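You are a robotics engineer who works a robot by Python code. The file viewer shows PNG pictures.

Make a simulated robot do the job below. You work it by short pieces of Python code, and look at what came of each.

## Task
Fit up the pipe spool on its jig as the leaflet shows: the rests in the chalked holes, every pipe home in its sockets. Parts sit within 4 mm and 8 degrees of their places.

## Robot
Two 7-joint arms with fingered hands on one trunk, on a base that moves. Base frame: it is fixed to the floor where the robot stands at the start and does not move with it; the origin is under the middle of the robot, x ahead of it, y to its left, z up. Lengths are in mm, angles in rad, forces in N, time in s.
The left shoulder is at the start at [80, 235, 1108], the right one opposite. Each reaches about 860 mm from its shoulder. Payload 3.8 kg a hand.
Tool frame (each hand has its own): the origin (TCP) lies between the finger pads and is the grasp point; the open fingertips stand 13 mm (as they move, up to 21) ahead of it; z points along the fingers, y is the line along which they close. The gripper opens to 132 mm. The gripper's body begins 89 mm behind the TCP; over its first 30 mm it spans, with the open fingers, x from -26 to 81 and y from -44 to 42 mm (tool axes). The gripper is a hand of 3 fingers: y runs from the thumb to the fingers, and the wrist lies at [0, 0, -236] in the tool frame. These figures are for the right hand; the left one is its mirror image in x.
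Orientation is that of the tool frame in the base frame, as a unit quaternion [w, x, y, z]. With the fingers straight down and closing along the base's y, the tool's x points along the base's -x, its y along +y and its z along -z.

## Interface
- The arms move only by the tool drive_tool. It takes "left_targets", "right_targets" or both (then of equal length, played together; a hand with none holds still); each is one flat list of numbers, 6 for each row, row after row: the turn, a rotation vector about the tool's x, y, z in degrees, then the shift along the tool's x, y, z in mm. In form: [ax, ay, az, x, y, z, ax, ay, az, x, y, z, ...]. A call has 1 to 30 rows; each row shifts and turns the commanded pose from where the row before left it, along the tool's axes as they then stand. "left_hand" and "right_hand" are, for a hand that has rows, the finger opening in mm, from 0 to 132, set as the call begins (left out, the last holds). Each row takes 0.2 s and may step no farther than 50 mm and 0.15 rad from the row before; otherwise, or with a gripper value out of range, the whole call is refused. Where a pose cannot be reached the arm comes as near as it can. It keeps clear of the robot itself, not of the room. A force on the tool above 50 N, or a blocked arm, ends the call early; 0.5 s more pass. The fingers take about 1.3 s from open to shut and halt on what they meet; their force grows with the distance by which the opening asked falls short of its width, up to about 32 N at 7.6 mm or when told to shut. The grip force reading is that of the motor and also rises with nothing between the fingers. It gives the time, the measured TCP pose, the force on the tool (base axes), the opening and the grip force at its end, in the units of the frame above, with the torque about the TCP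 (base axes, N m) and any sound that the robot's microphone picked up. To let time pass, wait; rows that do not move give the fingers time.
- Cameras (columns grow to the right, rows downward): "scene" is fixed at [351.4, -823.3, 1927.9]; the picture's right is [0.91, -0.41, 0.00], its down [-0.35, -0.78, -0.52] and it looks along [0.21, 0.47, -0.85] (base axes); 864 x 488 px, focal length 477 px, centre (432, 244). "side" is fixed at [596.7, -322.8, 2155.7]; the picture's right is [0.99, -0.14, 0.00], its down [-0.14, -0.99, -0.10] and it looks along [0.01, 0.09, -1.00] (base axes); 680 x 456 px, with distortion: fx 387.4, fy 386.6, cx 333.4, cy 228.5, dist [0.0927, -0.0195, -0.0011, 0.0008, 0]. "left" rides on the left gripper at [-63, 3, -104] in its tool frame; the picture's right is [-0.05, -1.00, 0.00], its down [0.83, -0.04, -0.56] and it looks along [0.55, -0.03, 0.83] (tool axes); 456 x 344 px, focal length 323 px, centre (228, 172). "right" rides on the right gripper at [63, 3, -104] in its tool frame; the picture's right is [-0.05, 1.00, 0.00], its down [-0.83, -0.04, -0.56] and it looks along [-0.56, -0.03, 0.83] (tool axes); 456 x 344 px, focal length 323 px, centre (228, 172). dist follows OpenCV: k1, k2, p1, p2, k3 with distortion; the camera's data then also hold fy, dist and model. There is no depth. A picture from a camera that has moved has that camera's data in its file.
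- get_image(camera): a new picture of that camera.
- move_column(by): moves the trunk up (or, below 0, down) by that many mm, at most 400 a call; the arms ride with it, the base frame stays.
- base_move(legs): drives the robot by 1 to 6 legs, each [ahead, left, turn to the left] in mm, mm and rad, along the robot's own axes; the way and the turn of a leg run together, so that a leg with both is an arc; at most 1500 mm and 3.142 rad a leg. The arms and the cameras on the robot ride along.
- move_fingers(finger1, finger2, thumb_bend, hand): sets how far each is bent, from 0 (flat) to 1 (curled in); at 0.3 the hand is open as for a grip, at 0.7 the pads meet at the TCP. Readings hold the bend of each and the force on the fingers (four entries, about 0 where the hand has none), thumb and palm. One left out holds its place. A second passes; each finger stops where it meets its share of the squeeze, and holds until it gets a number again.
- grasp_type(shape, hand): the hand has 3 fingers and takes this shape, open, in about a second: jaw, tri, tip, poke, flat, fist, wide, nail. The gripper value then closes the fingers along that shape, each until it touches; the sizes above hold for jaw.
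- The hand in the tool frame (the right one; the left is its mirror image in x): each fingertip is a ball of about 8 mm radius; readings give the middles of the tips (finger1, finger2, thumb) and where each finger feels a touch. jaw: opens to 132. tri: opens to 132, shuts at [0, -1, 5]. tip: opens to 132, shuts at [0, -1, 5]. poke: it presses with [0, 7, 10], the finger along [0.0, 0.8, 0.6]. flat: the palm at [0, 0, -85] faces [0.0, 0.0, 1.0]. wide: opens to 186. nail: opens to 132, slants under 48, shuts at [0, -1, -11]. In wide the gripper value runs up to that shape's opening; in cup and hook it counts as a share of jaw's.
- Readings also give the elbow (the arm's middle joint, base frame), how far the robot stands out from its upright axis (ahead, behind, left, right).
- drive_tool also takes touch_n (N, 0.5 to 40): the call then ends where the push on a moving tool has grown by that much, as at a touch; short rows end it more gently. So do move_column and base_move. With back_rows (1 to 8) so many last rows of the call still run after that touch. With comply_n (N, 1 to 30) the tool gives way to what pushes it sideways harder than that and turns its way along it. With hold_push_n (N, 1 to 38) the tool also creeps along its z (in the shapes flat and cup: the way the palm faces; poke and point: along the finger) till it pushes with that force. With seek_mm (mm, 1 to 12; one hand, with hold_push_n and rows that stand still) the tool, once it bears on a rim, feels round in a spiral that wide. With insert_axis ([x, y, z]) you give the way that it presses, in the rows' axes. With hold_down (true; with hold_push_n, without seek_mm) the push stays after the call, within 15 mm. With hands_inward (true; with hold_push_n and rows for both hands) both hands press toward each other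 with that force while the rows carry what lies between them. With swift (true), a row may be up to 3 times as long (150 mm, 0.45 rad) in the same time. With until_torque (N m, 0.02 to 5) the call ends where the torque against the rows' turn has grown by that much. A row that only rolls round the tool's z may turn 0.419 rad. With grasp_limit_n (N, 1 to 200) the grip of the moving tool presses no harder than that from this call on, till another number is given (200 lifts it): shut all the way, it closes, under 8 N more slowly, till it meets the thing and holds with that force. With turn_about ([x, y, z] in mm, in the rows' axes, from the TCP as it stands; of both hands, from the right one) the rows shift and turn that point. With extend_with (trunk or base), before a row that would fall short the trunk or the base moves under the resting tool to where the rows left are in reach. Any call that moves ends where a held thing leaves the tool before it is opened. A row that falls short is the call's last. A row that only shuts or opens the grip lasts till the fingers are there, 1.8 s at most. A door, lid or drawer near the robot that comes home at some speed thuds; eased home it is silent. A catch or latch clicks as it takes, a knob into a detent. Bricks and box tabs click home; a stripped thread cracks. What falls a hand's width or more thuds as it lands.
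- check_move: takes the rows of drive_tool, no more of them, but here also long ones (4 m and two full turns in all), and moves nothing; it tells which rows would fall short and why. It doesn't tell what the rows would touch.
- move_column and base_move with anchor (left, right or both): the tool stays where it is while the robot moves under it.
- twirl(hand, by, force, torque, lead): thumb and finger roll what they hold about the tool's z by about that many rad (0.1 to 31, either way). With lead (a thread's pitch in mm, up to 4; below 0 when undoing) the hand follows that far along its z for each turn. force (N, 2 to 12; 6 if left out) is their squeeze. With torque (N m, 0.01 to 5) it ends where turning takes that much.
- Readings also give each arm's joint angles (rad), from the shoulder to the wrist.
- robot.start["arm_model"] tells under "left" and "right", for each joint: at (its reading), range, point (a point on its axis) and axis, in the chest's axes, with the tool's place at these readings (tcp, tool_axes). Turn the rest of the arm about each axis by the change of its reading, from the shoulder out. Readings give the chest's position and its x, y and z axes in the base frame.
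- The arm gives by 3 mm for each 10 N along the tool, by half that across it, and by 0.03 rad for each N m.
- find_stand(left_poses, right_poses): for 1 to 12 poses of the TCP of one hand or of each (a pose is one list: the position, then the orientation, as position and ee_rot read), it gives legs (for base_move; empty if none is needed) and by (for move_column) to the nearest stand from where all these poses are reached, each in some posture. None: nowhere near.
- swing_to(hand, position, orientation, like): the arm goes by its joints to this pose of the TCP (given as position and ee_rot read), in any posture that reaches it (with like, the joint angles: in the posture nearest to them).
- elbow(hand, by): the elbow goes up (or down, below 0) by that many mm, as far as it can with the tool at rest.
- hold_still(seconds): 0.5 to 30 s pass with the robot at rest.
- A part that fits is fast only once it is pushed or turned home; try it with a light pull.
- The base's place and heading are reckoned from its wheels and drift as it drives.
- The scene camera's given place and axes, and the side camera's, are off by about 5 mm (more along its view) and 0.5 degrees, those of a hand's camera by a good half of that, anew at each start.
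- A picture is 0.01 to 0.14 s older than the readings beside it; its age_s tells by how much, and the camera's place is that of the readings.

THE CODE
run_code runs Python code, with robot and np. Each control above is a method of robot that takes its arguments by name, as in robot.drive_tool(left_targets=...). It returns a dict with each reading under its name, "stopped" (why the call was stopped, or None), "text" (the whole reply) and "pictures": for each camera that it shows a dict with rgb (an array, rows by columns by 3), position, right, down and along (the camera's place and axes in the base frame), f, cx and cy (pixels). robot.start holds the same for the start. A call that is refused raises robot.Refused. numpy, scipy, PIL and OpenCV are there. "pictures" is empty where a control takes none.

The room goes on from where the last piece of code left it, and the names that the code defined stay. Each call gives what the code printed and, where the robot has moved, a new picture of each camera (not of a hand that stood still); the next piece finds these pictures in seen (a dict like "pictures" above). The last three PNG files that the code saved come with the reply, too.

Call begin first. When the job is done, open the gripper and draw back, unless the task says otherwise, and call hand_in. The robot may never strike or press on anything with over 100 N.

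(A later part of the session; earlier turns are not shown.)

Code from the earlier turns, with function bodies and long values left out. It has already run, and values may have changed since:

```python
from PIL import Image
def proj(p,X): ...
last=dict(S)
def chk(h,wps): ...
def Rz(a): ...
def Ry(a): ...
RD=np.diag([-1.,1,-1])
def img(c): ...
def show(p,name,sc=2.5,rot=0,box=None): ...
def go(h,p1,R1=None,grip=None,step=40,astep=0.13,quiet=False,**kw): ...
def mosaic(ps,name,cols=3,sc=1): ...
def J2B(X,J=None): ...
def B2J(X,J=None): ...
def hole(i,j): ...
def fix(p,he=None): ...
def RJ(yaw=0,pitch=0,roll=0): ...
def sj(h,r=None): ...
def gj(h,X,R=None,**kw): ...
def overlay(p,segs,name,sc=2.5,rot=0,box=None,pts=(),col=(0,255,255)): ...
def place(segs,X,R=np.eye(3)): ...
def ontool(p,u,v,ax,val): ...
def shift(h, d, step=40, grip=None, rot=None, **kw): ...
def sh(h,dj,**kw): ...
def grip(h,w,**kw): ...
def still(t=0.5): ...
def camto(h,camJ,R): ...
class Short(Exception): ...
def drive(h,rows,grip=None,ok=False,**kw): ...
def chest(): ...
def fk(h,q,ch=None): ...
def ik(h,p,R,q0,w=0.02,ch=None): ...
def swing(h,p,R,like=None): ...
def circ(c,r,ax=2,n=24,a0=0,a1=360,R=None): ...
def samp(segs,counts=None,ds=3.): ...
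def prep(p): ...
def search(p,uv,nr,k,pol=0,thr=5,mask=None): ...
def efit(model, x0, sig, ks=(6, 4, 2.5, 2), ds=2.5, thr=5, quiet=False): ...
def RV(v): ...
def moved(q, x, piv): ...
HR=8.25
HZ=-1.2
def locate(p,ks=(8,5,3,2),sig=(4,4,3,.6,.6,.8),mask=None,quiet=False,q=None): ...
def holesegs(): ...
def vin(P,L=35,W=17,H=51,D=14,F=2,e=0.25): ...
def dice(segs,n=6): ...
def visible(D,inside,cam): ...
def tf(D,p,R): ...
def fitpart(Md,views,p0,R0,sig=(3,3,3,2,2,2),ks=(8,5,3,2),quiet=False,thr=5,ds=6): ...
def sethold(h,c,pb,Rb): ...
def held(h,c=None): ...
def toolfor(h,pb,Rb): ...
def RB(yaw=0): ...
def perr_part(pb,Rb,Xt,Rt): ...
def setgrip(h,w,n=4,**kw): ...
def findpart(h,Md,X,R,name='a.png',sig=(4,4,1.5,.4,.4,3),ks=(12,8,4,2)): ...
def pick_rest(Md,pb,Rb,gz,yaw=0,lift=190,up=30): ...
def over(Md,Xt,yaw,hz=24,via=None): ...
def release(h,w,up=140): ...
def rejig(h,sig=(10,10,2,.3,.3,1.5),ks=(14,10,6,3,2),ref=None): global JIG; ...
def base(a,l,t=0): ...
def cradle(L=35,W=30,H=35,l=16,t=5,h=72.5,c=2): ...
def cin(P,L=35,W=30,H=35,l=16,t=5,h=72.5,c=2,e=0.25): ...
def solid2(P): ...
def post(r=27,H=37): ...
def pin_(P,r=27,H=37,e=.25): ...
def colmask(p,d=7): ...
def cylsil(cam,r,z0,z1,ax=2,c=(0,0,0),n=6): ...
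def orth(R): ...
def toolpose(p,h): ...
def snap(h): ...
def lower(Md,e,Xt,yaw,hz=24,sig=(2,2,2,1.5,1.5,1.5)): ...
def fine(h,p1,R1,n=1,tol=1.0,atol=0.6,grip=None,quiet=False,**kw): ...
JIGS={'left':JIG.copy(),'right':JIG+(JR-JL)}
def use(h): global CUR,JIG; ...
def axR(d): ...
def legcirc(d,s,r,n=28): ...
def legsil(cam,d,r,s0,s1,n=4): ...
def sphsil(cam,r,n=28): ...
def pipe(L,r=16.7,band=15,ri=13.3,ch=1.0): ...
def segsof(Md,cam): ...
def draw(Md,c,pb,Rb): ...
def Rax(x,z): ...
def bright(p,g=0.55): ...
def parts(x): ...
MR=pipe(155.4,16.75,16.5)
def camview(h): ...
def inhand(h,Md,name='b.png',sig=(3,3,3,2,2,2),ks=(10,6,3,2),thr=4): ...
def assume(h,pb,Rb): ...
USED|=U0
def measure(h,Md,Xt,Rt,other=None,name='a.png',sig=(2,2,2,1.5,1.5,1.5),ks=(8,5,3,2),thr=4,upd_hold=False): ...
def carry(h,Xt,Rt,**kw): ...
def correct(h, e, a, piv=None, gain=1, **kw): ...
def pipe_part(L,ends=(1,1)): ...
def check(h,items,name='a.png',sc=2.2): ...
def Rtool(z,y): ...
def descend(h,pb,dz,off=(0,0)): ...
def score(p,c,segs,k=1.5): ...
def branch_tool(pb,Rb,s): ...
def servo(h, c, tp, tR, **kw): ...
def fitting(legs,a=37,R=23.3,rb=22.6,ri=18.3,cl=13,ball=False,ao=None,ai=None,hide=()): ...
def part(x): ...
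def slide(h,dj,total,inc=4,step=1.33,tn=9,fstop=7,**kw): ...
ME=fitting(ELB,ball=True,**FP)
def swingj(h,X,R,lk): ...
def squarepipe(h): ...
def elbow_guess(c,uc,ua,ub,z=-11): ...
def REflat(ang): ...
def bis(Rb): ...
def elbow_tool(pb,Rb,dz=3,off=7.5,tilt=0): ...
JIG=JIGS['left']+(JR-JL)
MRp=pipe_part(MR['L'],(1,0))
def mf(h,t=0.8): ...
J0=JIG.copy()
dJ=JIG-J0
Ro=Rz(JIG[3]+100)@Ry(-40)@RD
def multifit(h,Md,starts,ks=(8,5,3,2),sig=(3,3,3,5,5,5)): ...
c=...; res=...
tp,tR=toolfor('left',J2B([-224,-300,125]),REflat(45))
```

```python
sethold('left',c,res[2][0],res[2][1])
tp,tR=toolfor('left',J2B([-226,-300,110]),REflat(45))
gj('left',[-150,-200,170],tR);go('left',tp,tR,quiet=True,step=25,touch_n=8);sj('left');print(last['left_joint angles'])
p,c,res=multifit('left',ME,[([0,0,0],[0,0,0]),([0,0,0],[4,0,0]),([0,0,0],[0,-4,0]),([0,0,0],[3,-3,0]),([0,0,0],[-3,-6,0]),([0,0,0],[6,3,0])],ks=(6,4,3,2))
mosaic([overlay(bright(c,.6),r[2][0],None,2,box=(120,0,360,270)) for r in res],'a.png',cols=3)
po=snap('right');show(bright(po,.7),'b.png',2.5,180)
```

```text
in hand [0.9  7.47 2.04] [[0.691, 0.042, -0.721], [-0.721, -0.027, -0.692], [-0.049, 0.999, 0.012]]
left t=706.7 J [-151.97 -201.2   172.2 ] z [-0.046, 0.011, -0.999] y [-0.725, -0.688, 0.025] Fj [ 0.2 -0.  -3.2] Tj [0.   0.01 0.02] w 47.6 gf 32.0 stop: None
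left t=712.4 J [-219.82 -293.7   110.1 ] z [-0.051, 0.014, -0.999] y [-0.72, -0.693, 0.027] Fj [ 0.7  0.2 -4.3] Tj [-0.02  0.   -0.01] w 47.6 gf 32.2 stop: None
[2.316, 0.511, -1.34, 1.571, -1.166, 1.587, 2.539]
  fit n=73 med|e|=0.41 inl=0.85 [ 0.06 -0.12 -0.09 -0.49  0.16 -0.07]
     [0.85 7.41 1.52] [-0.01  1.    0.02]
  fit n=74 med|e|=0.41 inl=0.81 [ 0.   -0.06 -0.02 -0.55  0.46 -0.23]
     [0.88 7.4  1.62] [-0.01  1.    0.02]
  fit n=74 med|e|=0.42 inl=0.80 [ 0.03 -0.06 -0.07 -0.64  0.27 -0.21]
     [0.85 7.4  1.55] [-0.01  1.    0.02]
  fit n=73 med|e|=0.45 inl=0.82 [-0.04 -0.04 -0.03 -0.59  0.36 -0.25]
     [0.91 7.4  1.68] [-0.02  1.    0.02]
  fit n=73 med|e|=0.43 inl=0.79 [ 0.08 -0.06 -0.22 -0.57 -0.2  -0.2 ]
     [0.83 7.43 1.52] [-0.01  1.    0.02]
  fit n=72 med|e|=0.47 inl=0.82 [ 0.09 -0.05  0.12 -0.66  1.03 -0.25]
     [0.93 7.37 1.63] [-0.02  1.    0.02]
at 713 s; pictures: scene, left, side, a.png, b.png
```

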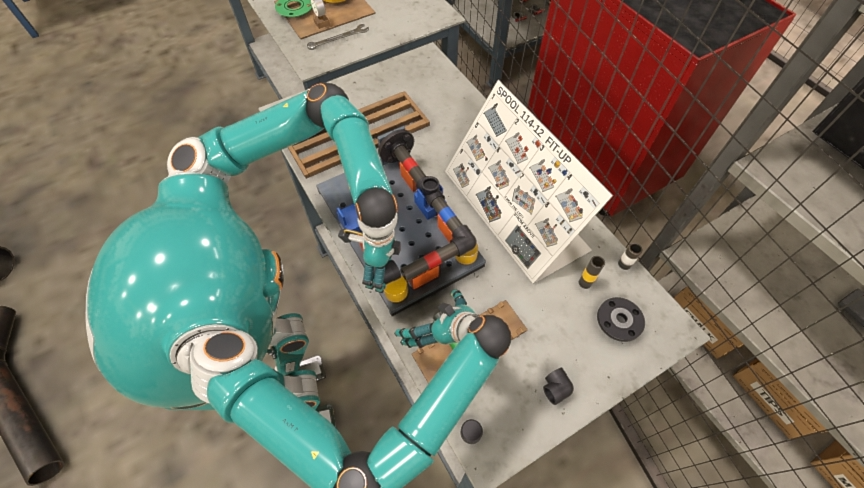

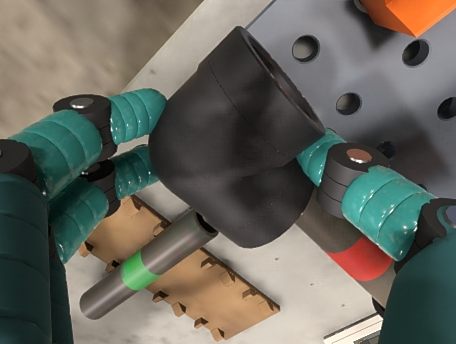

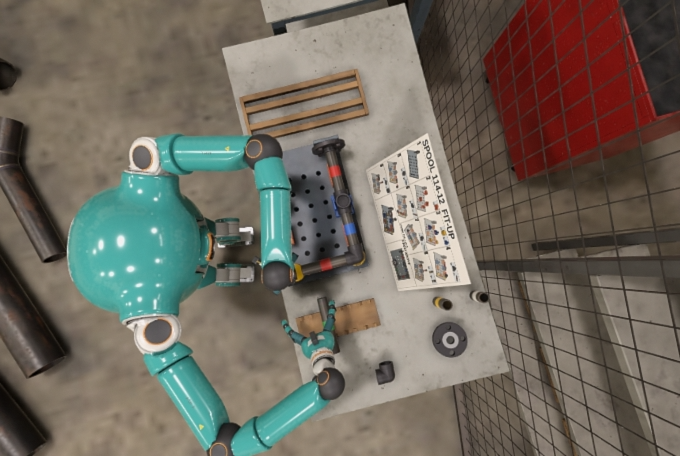

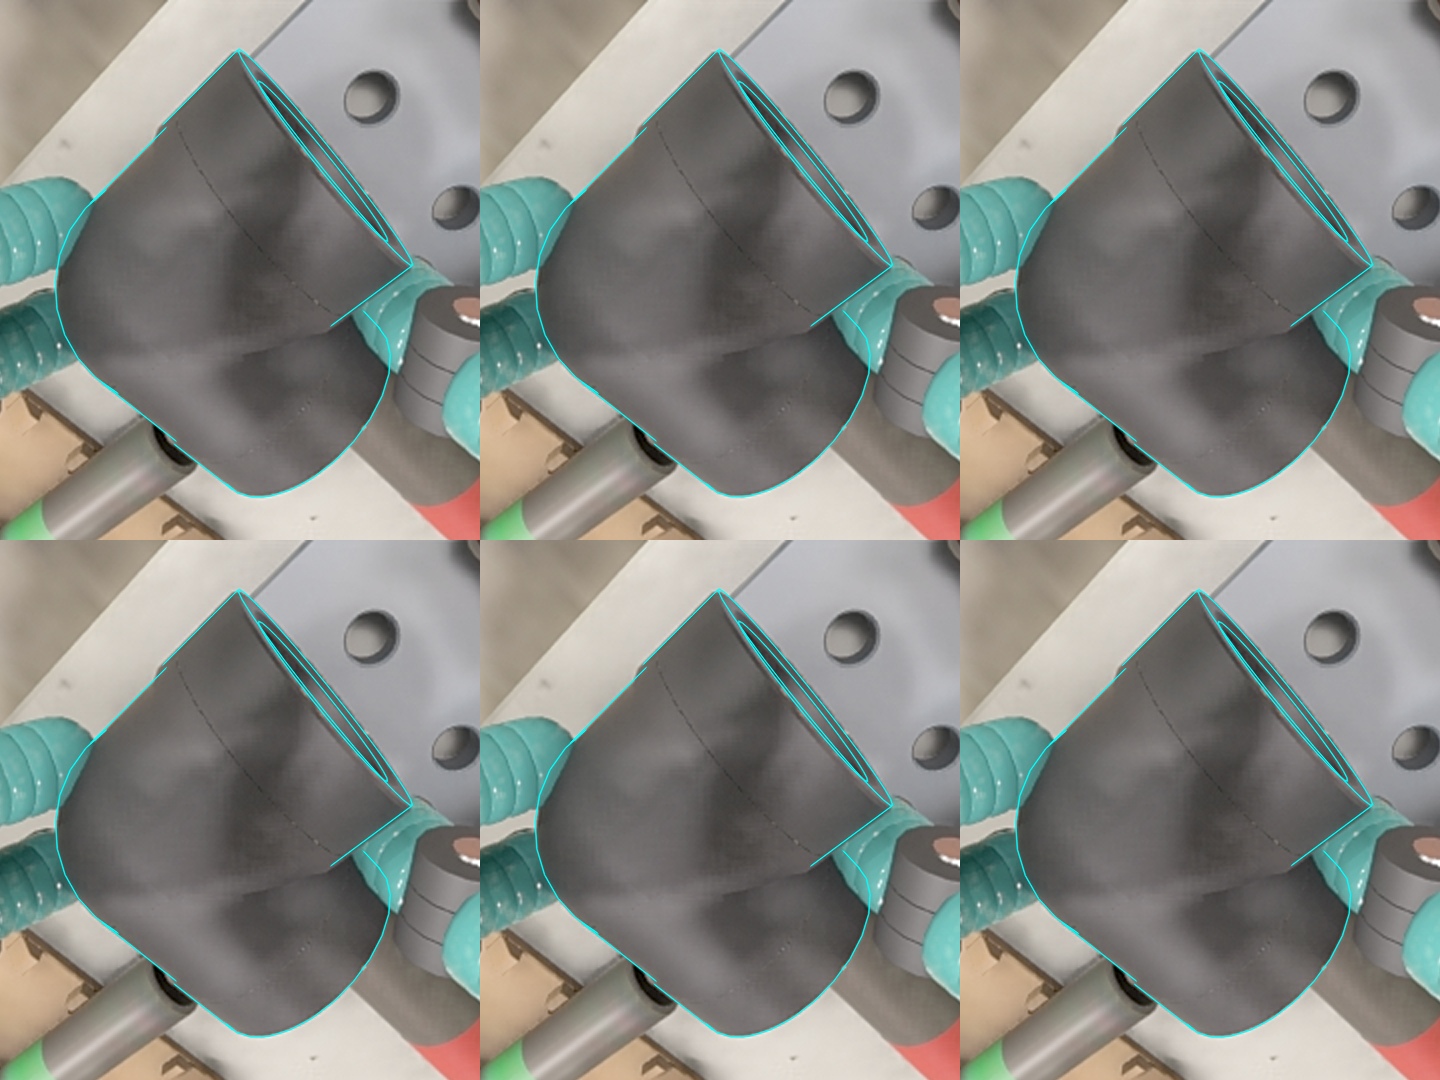

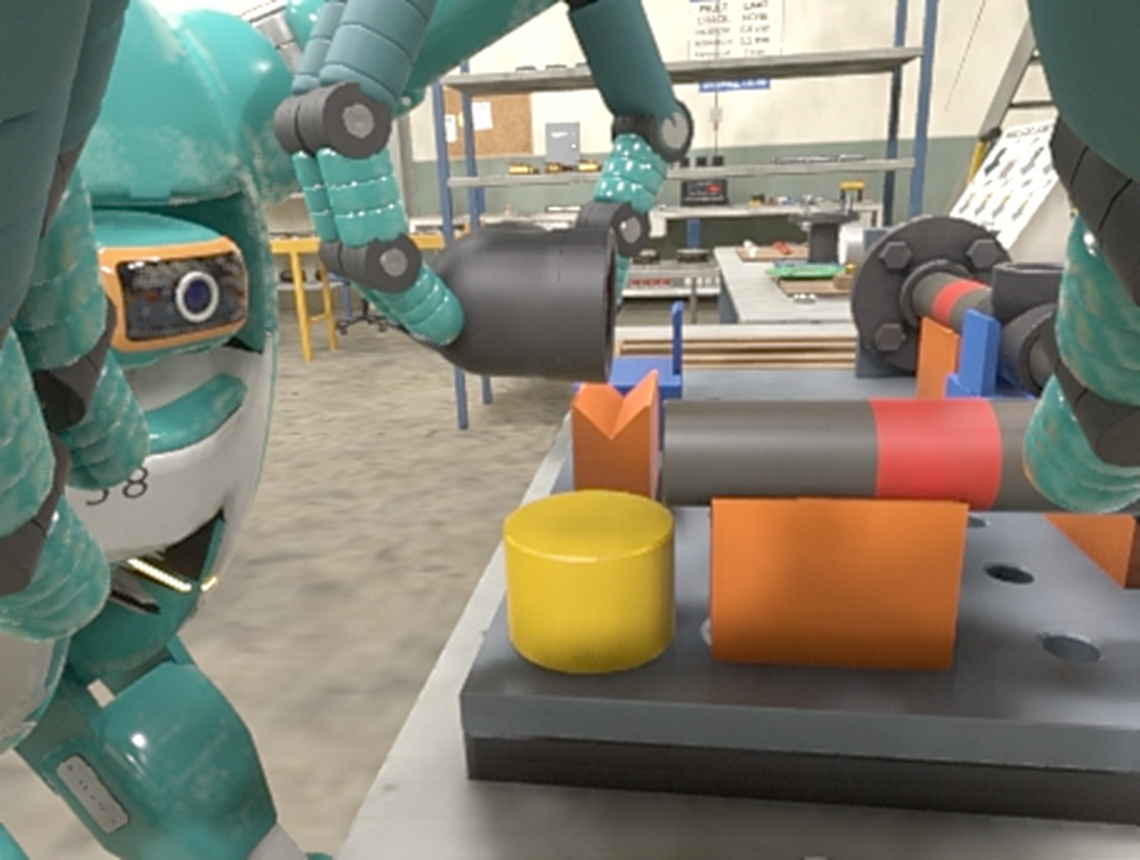

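```python
sethold('left',c,res[0][0],res[0][1])
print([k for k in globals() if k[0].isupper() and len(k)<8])
def locate2(p,parts,ks=(14,10,6,3,2),sig=(6,6,6,1,1,1),q=None,holes=True,extra=[]):
    # camera from the holes and from parts of known pose (jig frame)
    q=q or fix(p);piv=p['tp'];prep(p);mk=colmask(p);hs=[]
    for i in range(7):
        for j in range(5):
            cc=J2B(hole(i,j));uv=proj(q,cc)[0]
            if holes and (i,j) not in USED and (cc-q['position'])@q['along']>30 and 0<uv[0]<456 and 0<uv[1]<344 and not mk[int(uv[1]),int(uv[0])] and (holes is True or (i,j) in holes):hs.append(J2B(circ(hole(i,j)+[0,0,HZ],HR,n=16))[::-1])
    ss=[s for Md,X,R in parts for s in draw(Md,q,J2B(X),R)]+[J2B(s) for s in extra]
    def mod(x):
        m=moved(q,x,piv);return [(p,m,ss,0,p.get('mask'))]+([(p,m,hs,1,mk)] if hs else [])
    x=efit(mod,np.zeros(6),sig,ks,ds=4,thr=4)
    q2=moved(q,x,piv);q2['corr']=x;q2['tp']=p['tp']+x[:3];q2['tR']=RV(x[3:6])@p['tR'];q2['segs']=ss+hs;return q2
R2=([-98.4,-300.1,61.6],RB(0))
q0=fix(po);q0['position']=J2B(B2J(q0['position'],JIGS['right']));Rd=Rz(JIG[3]-JIGS['right'][3])
for k in('right','down','along'):q0[k]=Rd@np.array(q0[k])
co=locate2(po,[(MRp,*R2)],q=q0,holes=[(5,2),(5,1),(4,1),(4,2)])
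overlay(bright(co,.7),co['segs']+list(draw(ME,co,*held('left')))+[J2B(circ([-200,-300,z],25,n=24)) for z in(0,39)],'a.png',2.5,180);
```

```text
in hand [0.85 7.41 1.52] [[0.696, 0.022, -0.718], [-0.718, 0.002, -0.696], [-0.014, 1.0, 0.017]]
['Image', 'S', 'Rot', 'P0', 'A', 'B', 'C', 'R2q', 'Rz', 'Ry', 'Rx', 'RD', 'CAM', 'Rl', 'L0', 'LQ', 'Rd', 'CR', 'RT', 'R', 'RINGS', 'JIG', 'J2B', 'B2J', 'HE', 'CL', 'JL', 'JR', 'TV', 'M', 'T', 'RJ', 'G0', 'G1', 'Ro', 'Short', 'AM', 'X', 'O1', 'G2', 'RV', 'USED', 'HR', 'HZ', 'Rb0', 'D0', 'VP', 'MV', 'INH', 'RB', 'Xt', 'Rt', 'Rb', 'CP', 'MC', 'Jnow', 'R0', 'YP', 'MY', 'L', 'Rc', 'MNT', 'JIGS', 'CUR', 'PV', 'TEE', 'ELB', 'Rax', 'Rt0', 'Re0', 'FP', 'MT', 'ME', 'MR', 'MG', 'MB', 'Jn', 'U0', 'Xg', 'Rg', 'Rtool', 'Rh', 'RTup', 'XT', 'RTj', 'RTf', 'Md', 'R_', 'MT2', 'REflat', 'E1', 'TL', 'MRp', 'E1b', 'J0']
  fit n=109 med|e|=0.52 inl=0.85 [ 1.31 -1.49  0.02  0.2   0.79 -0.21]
at 713 s; pictures: a.png
```

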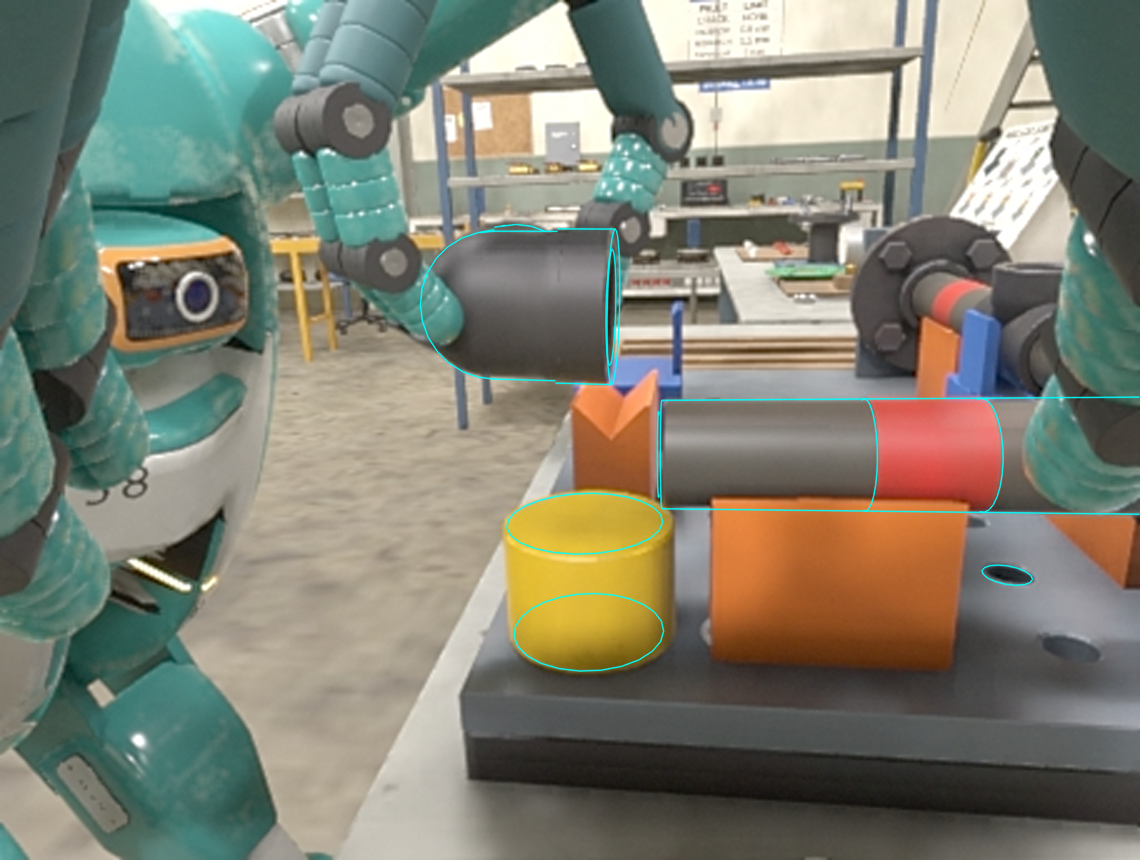

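```python
def meas2(h,Md,Xt,Rt,ho,co,parts,holes,sig=(2,2,2,1.5,1.5,1.5),ks=(6,4,3,2),upd_hold=True,box=None):
    still();p=snap(h);c=locate(p,quiet=True);po=snap(ho)
    q0={k:co[k] for k in co if k not in('rgb','_f','_m','segs')};q0['rgb']=po['rgb']
    c2=locate2(po,parts,q=q0,holes=holes,ks=(5,3,2),sig=(2,2,2,.3,.3,.3))
    pb,Rb,segs=fitpart(Md,[(p,c),(po,c2)],*held(h,c),sig=sig,ks=ks,thr=4)
    e,a=perr_part(pb,Rb,Xt,Rt);print('  off target',e,'deg',a,'holes',len(c['vis']))
    if upd_hold:sethold(h,c,pb,Rb)
    ims=[overlay(bright(c,.7),list(segs[0])+holesegs(),None,2,180 if h=='right' else 0),overlay(bright(c2,.7),list(segs[1])+c2['segs'],None,2,180 if ho=='right' else 0)]
    Image.fromarray(np.hstack(ims)).save('a.png');return e,a,c,pb,Rb,c2
HO=[(5,2),(5,1),(4,1),(4,2),(6,1)]
e,a,c,pb,Rb,co=meas2('left',ME,[-221,-300,110],REflat(45),'right',co,[(MRp,*R2)],HO)
correct('left',e,a,piv=pb)
sh('left',[0,0,-44],step=6,touch_n=4)
e,a,c,pb,Rb,co=meas2('left',ME,[-221,-300,66],REflat(45),'right',co,[(MRp,*R2)],HO)
```

```text
fit n=122 med|e|=0.51 inl=0.85 [ 0.02 -0.32  0.07  0.04  0.05  0.02]
  fit n=125 med|e|=0.49 inl=0.75 [ 0.17 -0.21  0.17 -0.47  0.57  0.02]
  off target [-4.89 -0.23 -0.31] deg [0.23 3.32 1.29] holes 5
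  in hand [ 1.04  6.77 -0.44] [[0.679, 0.004, -0.734], [-0.734, 0.012, -0.679], [0.006, 1.0, 0.011]]
left t=714.0 J [-214.37 -294.48  111.9 ] z [0.005, 0.006, -1.0] y [-0.738, -0.674, -0.008] Fj [-0.5  0.3 -4.4] Tj [-0.03  0.02  0.01] w 47.6 gf 32.4 stop: None
left t=716.1 J [-215.08 -293.6    67.  ] z [0.005, 0.009, -1.0] y [-0.738, -0.674, -0.009] Fj [-0.   0.7 -4.3] Tj [ 0.01  0.02 -0.01] w 47.6 gf 31.8 stop: None
  fit n=121 med|e|=0.49 inl=0.81 [ 0.06 -0.04 -0.17  0.04  0.    0.02]
  fit n=140 med|e|=0.56 inl=0.71 [-0.04 -0.25 -0.17 -0.29 -0.01 -0.07]
  off target [ 0.43  0.95 -0.07] deg [-0.26 -0.01 -0.23] holes 6
  in hand [1.34 6.77 0.25] [[0.678, 0.005, -0.735], [-0.735, 0.01, -0.677], [0.004, 1.0, 0.01]]
at 717 s; pictures: scene, left, side, a.png
```

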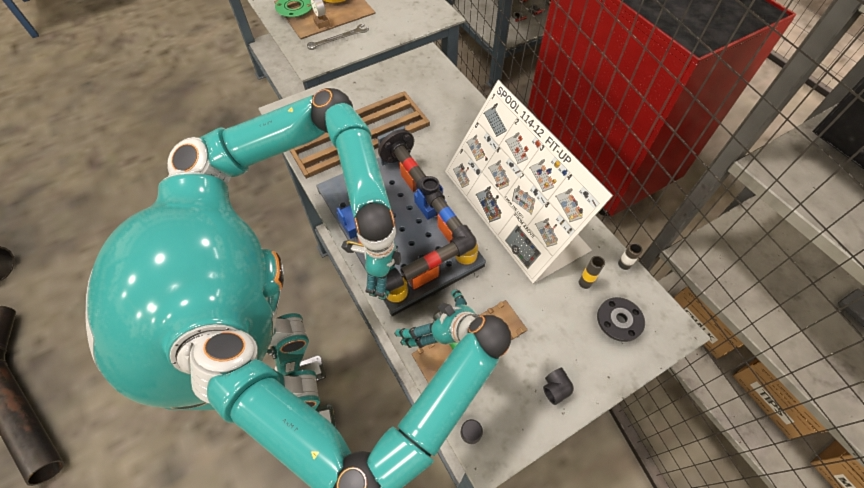

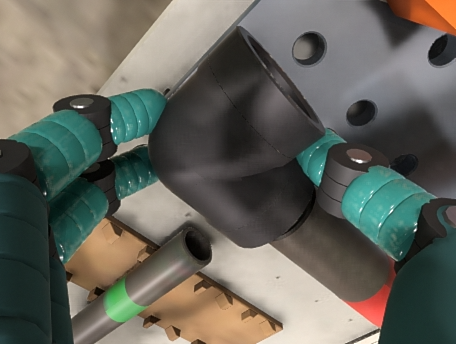

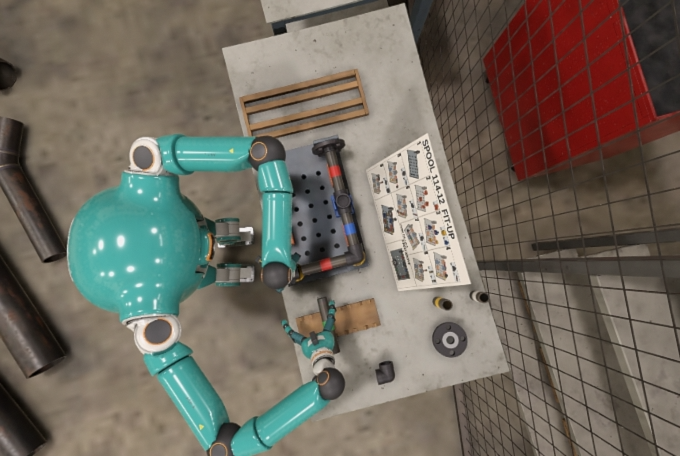

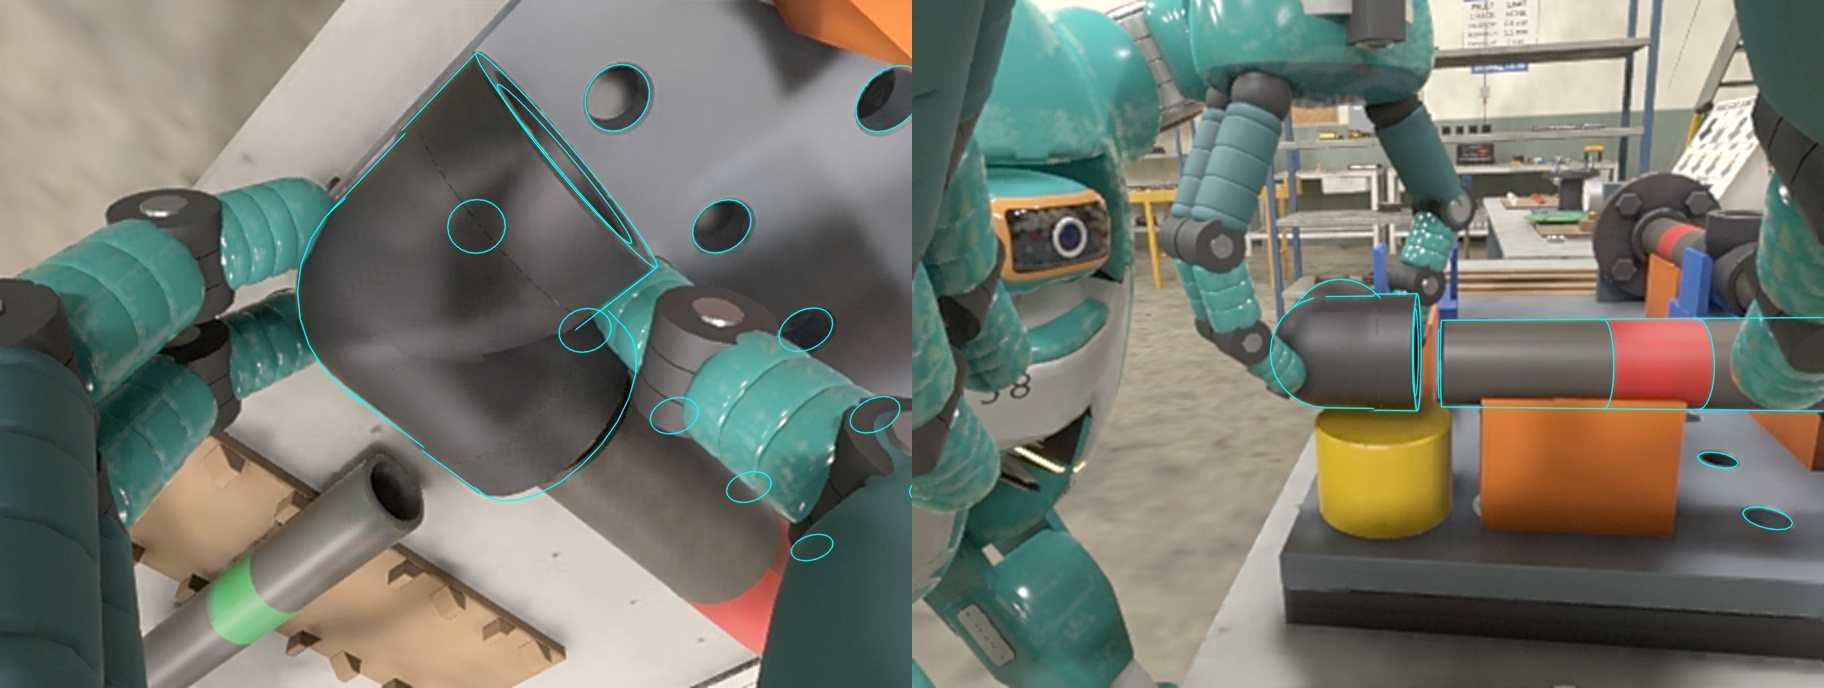

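```python
p=snap('left');pr,Rr,_=fitpart(MRp,[(p,c),(snap('right'),co)],J2B(R2[0]),R2[1],sig=(2,2,.7,.5,.5,.5),ks=(6,4,3,2),thr=4);print('pipe end',B2J(pr-Rr[:,0]*77.7))
sh('left',[0,-0.8,-3.8],step=0.7,touch_n=2.5,ok=True)
e,a,c,pb,Rb,co=meas2('left',ME,[-221,-300,62],REflat(45),'right',co,[(MRp,*R2)],HO);print(mf('left'))
```

```text
fit n=110 med|e|=0.28 inl=0.81 [ 0.03 -0.03 -0.07 -0.    0.01  0.  ]
pipe end [-175.99 -299.43   61.77]
left t=718.0 J [-214.67 -295.36   63.8 ] z [0.005, 0.009, -1.0] y [-0.738, -0.674, -0.009] Fj [ 0.  -0.6 -3.5] Tj [-0.02 -0.05  0.01] w 47.6 gf 31.9 stop: None
  fit n=122 med|e|=0.50 inl=0.83 [-0.01 -0.11 -0.06  0.03  0.01  0.03]
  fit n=138 med|e|=0.46 inl=0.79 [ 0.   -0.09  0.13 -0.39 -0.08 -0.07]
  off target [ 0.88 -0.26  0.72] deg [-0.43  0.47 -0.02] holes 6
  in hand [1.24 6.72 0.1 ] [[0.677, 0.001, -0.736], [-0.736, 0.016, -0.677], [0.011, 1.0, 0.012]]
[-0.27  0.04 -3.91]
at 719 s; pictures: scene, left, side, a.png
```

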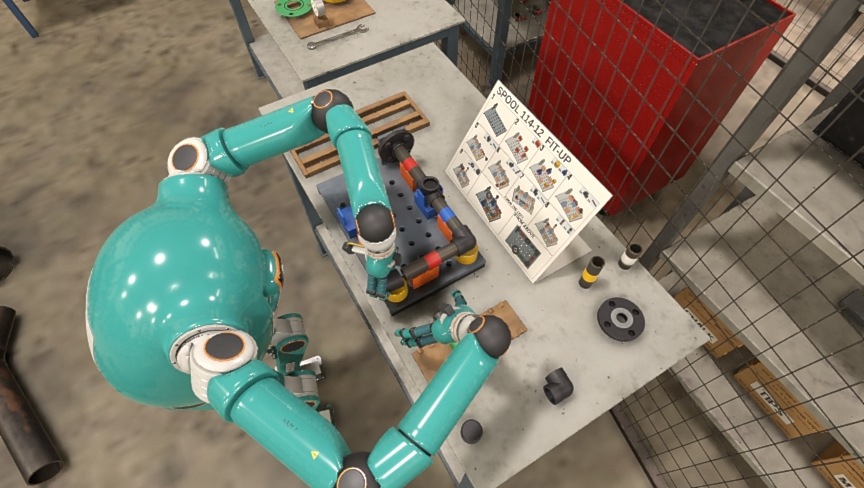

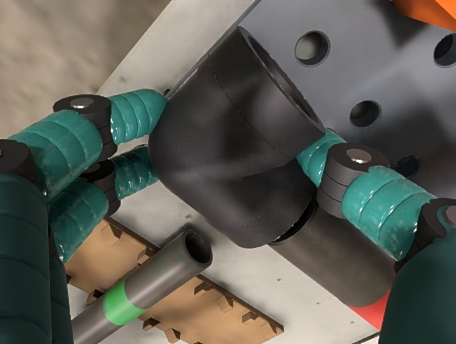

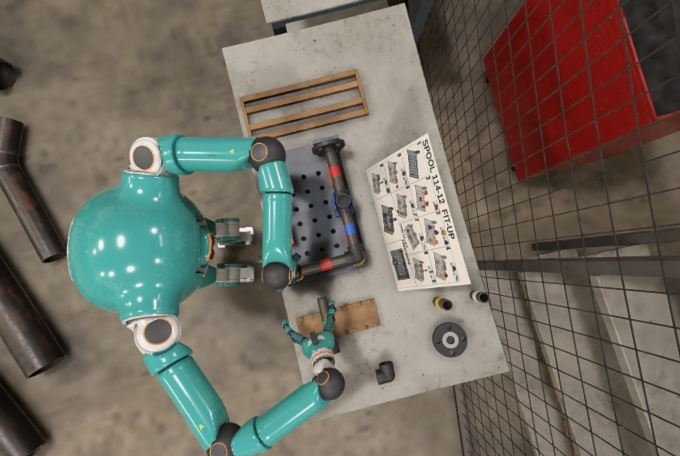

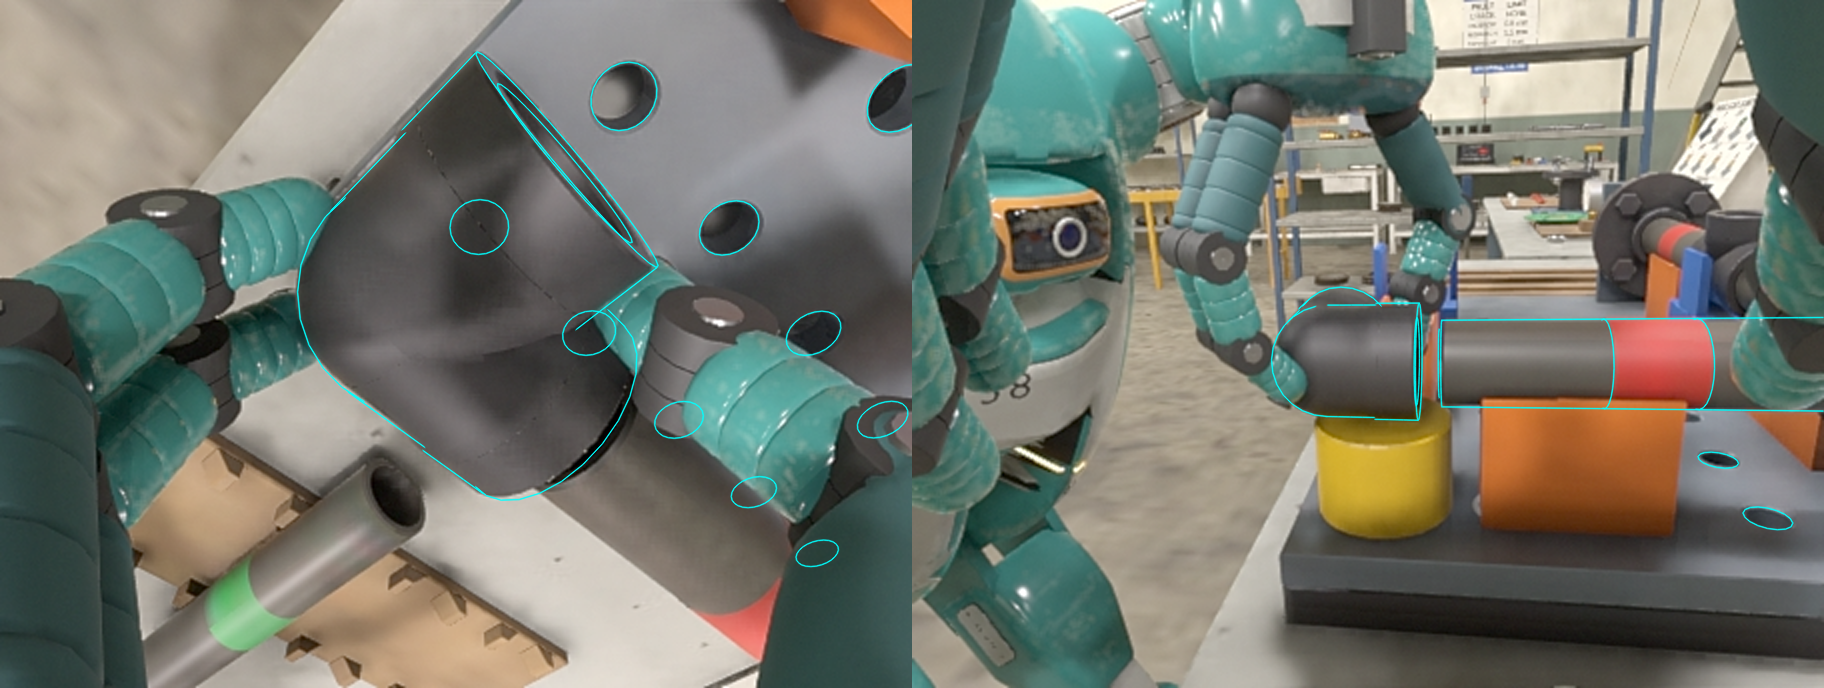

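```python
sh('left',[0,0.5,-0.6],touch_n=2.5,ok=True)
slide('left',[1,0,0],18,inc=3,step=1,fstop=2.5,tn=3.5)
MRq=pipe_part(MR['L'],(0,0))
e,a,c,pb,Rb,co=meas2('left',ME,[-200,-300,62],REflat(45),'right',co,[(MRq,*R2)],HO);print(mf('left'))
```

```text
left t=719.9 J [-214.7  -294.75   62.2 ] z [0.005, 0.006, -1.0] y [-0.738, -0.674, -0.008] Fj [ 0.2  0.7 -4.1] Tj [-0.02  0.02 -0.01] w 47.6 gf 32.7 stop: None
left t=721.5 J [-212.12 -293.21   63.7 ] z [0.005, 0.006, -1.0] y [-0.738, -0.674, -0.008] Fj [-0.8 -0.2 -4.2] Tj [-0.01 -0.02 -0.01] w 47.3 gf 32.3 stop: None
left t=722.7 J [-207.67 -293.89   62.7 ] z [0.005, 0.006, -1.0] y [-0.738, -0.674, -0.008] Fj [-0.1 -0.2 -2.3] Tj [ 0.02 -0.04  0.  ] w 47.3 gf 32.1 stop: None
left t=723.8 J [-204.25 -294.86   64.4 ] z [0.005, 0.006, -1.0] y [-0.738, -0.674, -0.008] Fj [-0.1 -0.3 -3.3] Tj [-0.   -0.01 -0.01] w 47.3 gf 32.1 stop: None
left t=724.8 J [-202.58 -293.33   63.7 ] z [0.005, 0.006, -1.0] y [-0.737, -0.676, -0.008] Fj [-0.7 -0.7 -2.8] Tj [ 0.03 -0.   -0.01] w 47.5 gf 31.8 stop: None
left t=725.8 J [-199.99 -293.51   63.6 ] z [0.005, 0.006, -1.0] y [-0.738, -0.674, -0.008] Fj [ 0.7  0.2 -2.7] Tj [-0.   -0.02  0.04] w 47.5 gf 31.5 stop: None
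left t=726.8 J [-197.35 -293.29   63.  ] z [0.005, 0.006, -1.0] y [-0.738, -0.674, -0.008] Fj [ 0.2  0.2 -3.5] Tj [0.   0.01 0.  ] w 47.5 gf 32.1 stop: None
  commanded 18
  fit n=88 med|e|=0.30 inl=0.92 [-0.23 -0.45  0.46 -0.01  0.07  0.  ]
  fit n=152 med|e|=0.47 inl=0.78 [-0.02 -0.08 -0.19 -0.18 -0.16 -0.08]
  off target [-2.66  1.49  0.14] deg [-0.86  0.31 -0.46] holes 6
  in hand [1.04 6.45 0.82] [[0.682, 0.009, -0.731], [-0.731, 0.021, -0.682], [0.009, 1.0, 0.021]]
[-0.4  -0.29 -3.31]
at 728 s; pictures: scene, left, side, a.png
```

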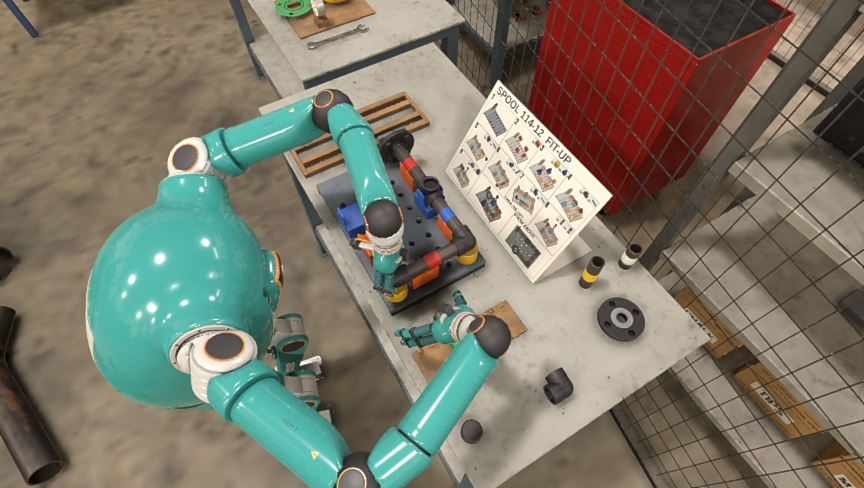

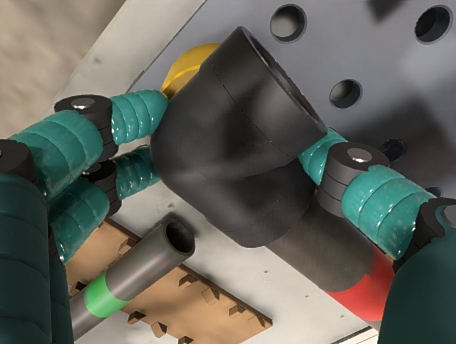

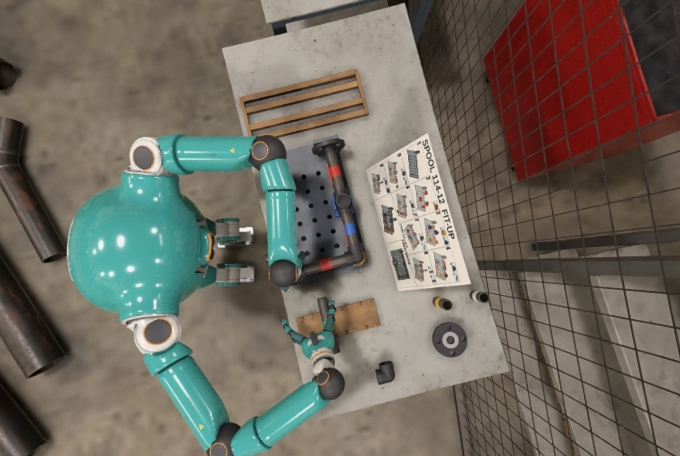

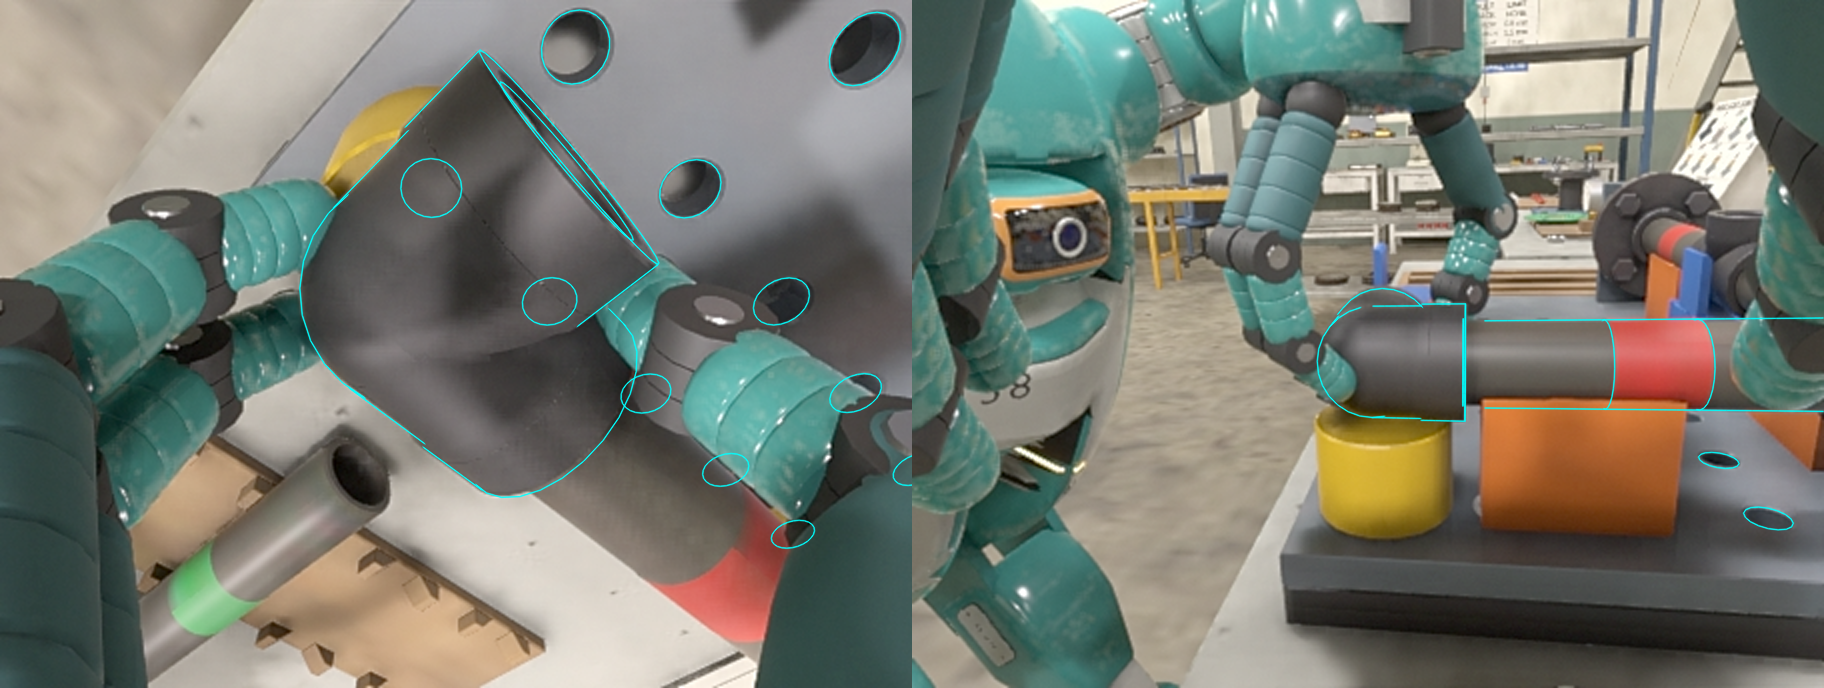

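```python
sh('left',[0,-0.9,0]);slide('left',[1,0,0],4,inc=2,step=0.7,fstop=2,tn=3)
sh('left',[0,0,-0.6],touch_n=3,ok=True)
e,a,c,pb,Rb,co=meas2('left',ME,[-200,-300,62],REflat(45),'right',co,[(MRq,*R2)],HO);print(mf('left'))
```

```text
left t=728.4 J [-195.26 -294.42   63.1 ] z [0.005, 0.006, -1.0] y [-0.738, -0.674, -0.008] Fj [ 0.1  0.1 -2.5] Tj [ 0.01 -0.03  0.01] w 47.5 gf 31.9 stop: None
left t=729.8 J [-193.35 -293.52   63.8 ] z [0.005, 0.006, -1.0] y [-0.738, -0.674, -0.008] Fj [-0.4 -0.4 -3.9] Tj [-0.03 -0.04  0.03] w 47.4 gf 31.9 stop: None
left t=730.6 J [-191.52 -293.31   62.4 ] z [0.005, 0.006, -1.0] y [-0.738, -0.674, -0.008] Fj [-1.2  0.  -3.4] Tj [-0.06  0.02 -0.06] w 47.4 gf 31.7 stop: None
  commanded 4
left t=731.0 J [-191.52 -293.31   62.4 ] z [0.005, 0.006, -1.0] y [-0.738, -0.674, -0.008] Fj [-0.8 -1.  -3.9] Tj [ 0.02 -0.02  0.  ] w 47.4 gf 31.9 stop: None
  fit n=89 med|e|=0.27 inl=0.94 [-0.2  -0.33  0.18  0.01  0.02 -0.  ]
  fit n=143 med|e|=0.49 inl=0.76 [-0.02 -0.05  0.16 -0.33  0.15 -0.11]
  off target [1.39 1.23 0.15] deg [-0.87  0.33 -0.76] holes 6
  in hand [0.82 6.64 0.5 ] [[0.687, 0.009, -0.727], [-0.727, 0.021, -0.686], [0.009, 1.0, 0.021]]
[-1.94 -0.36 -3.14]
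at 732 s; pictures: scene, left, side, a.png
```

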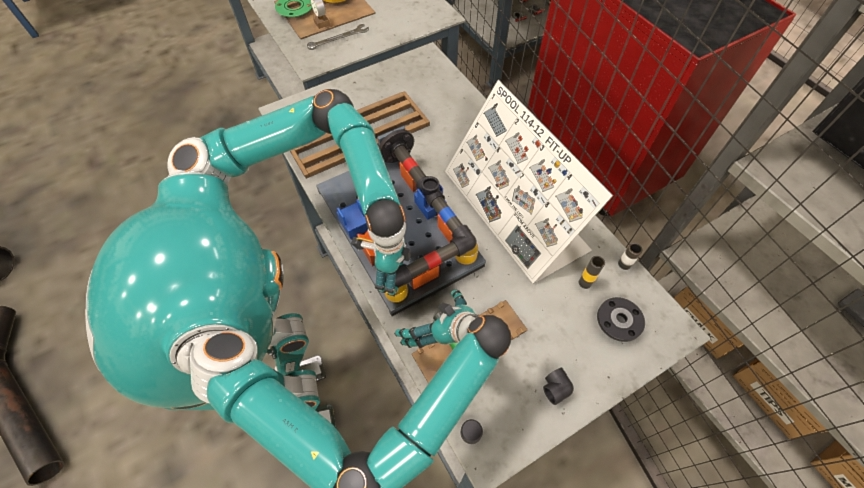

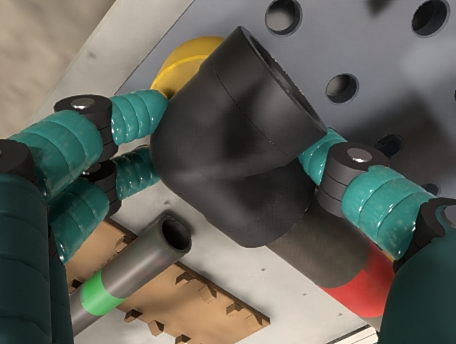

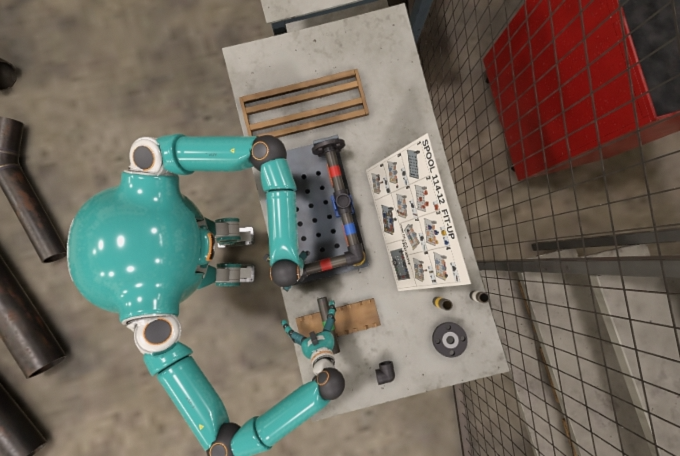

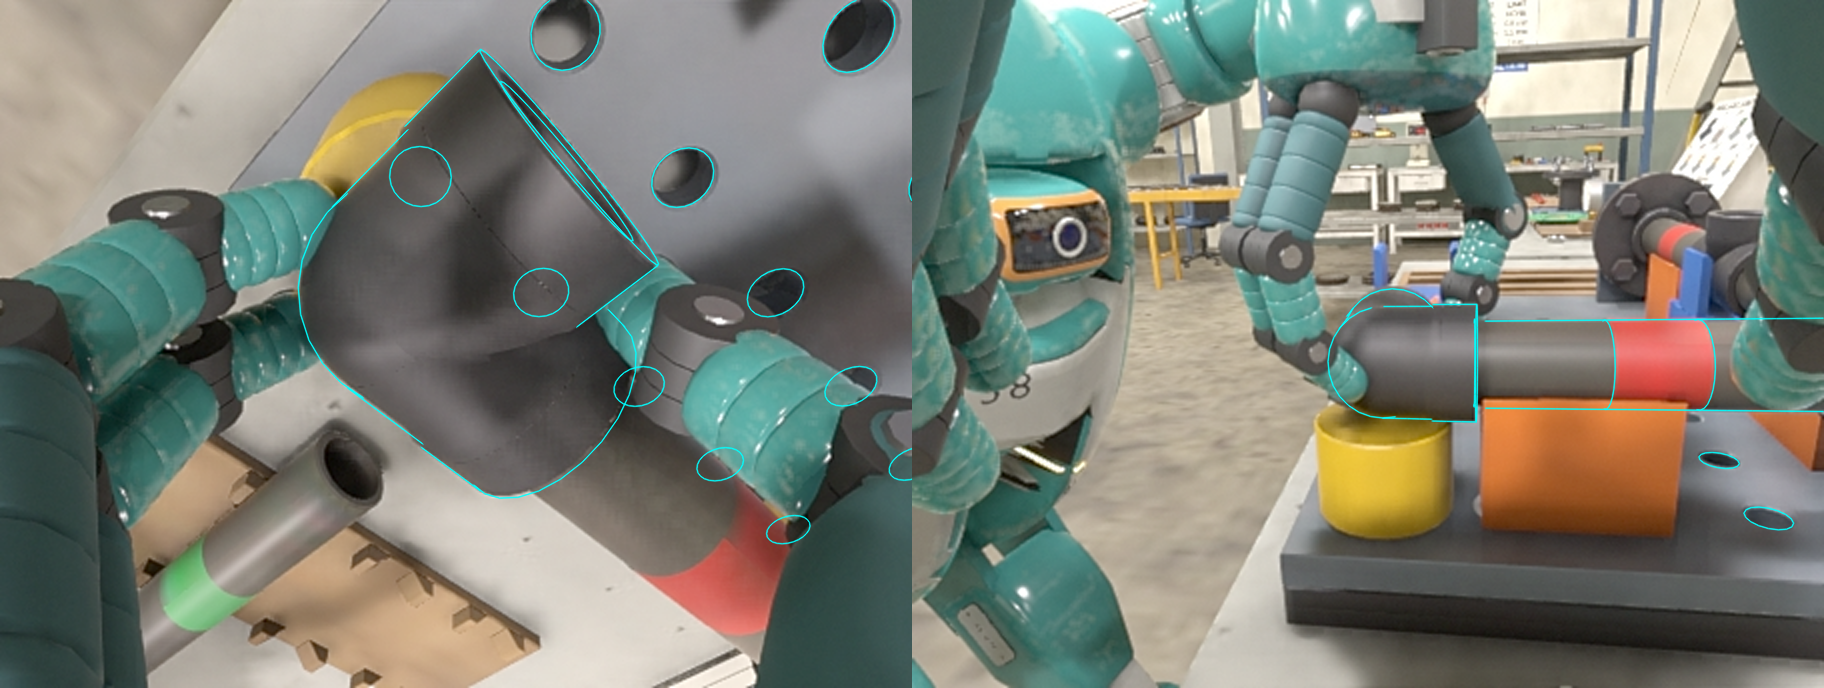

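```python
sh('left',[-0.4,-0.3,0]);release('left',68,up=110)
gj('left',[-130,-200,180],RJ(100))
out=check('left',[('elbow2',ME,[-200,-300,62],REflat(45)),('red2',MRq,[-100,-300,62],RB(0)),('elbow1',ME,[0,-300,62],REflat(135))])
```

```text
left t=732.6 J [-191.52 -293.31   62.2 ] z [0.005, 0.006, -1.0] y [-0.737, -0.676, -0.008] Fj [-0.5  1.1 -1.1] Tj [-0.01 -0.04  0.02] w 47.4 gf 31.6 stop: None
left t=734.4 J [-191.36 -292.82   61.5 ] z [0.005, 0.006, -1.0] y [-0.738, -0.674, -0.008] Fj [-0.  -0.3  0.1] Tj [ 0.03 -0.01  0.01] w 67.7 gf 0.0 stop: None
left t=735.6 J [-193.57 -293.69  112.7 ] z [0.005, 0.006, -1.0] y [-0.738, -0.674, -0.008] Fj [ 0.2 -0.1 -0.1] Tj [-0.02 -0.03  0.04] w 67.7 gf 0.1 stop: None
left t=736.4 J [-192.08 -293.85  172.2 ] z [0.004, 0.007, -1.0] y [-0.737, -0.676, -0.007] Fj [-0.1  0.4  0.8] Tj [0.   0.02 0.02] w 67.7 gf 0.0 stop: None
left t=737.8 J [-130.42 -200.9   181.2 ] z [-0.003, -0.0, -1.0] y [-0.985, -0.171, 0.003] Fj [ 0.7 -0.2  0.8] Tj [-0.02  0.05 -0.01] w 67.7 gf 0.1 stop: None
   elbow2 off [ 0.86  0.69 -0.17] deg [-0.2   0.28 -1.35]
   red2 off [ 1.28  0.32 -0.11] deg [ 0.    0.25 -0.43]
   elbow1 off [ 1.29 -0.17 -0.25] deg [ 0.47 -0.33 -0.02]
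   holes 8
at 738 s; pictures: scene, left, side, a.png
```

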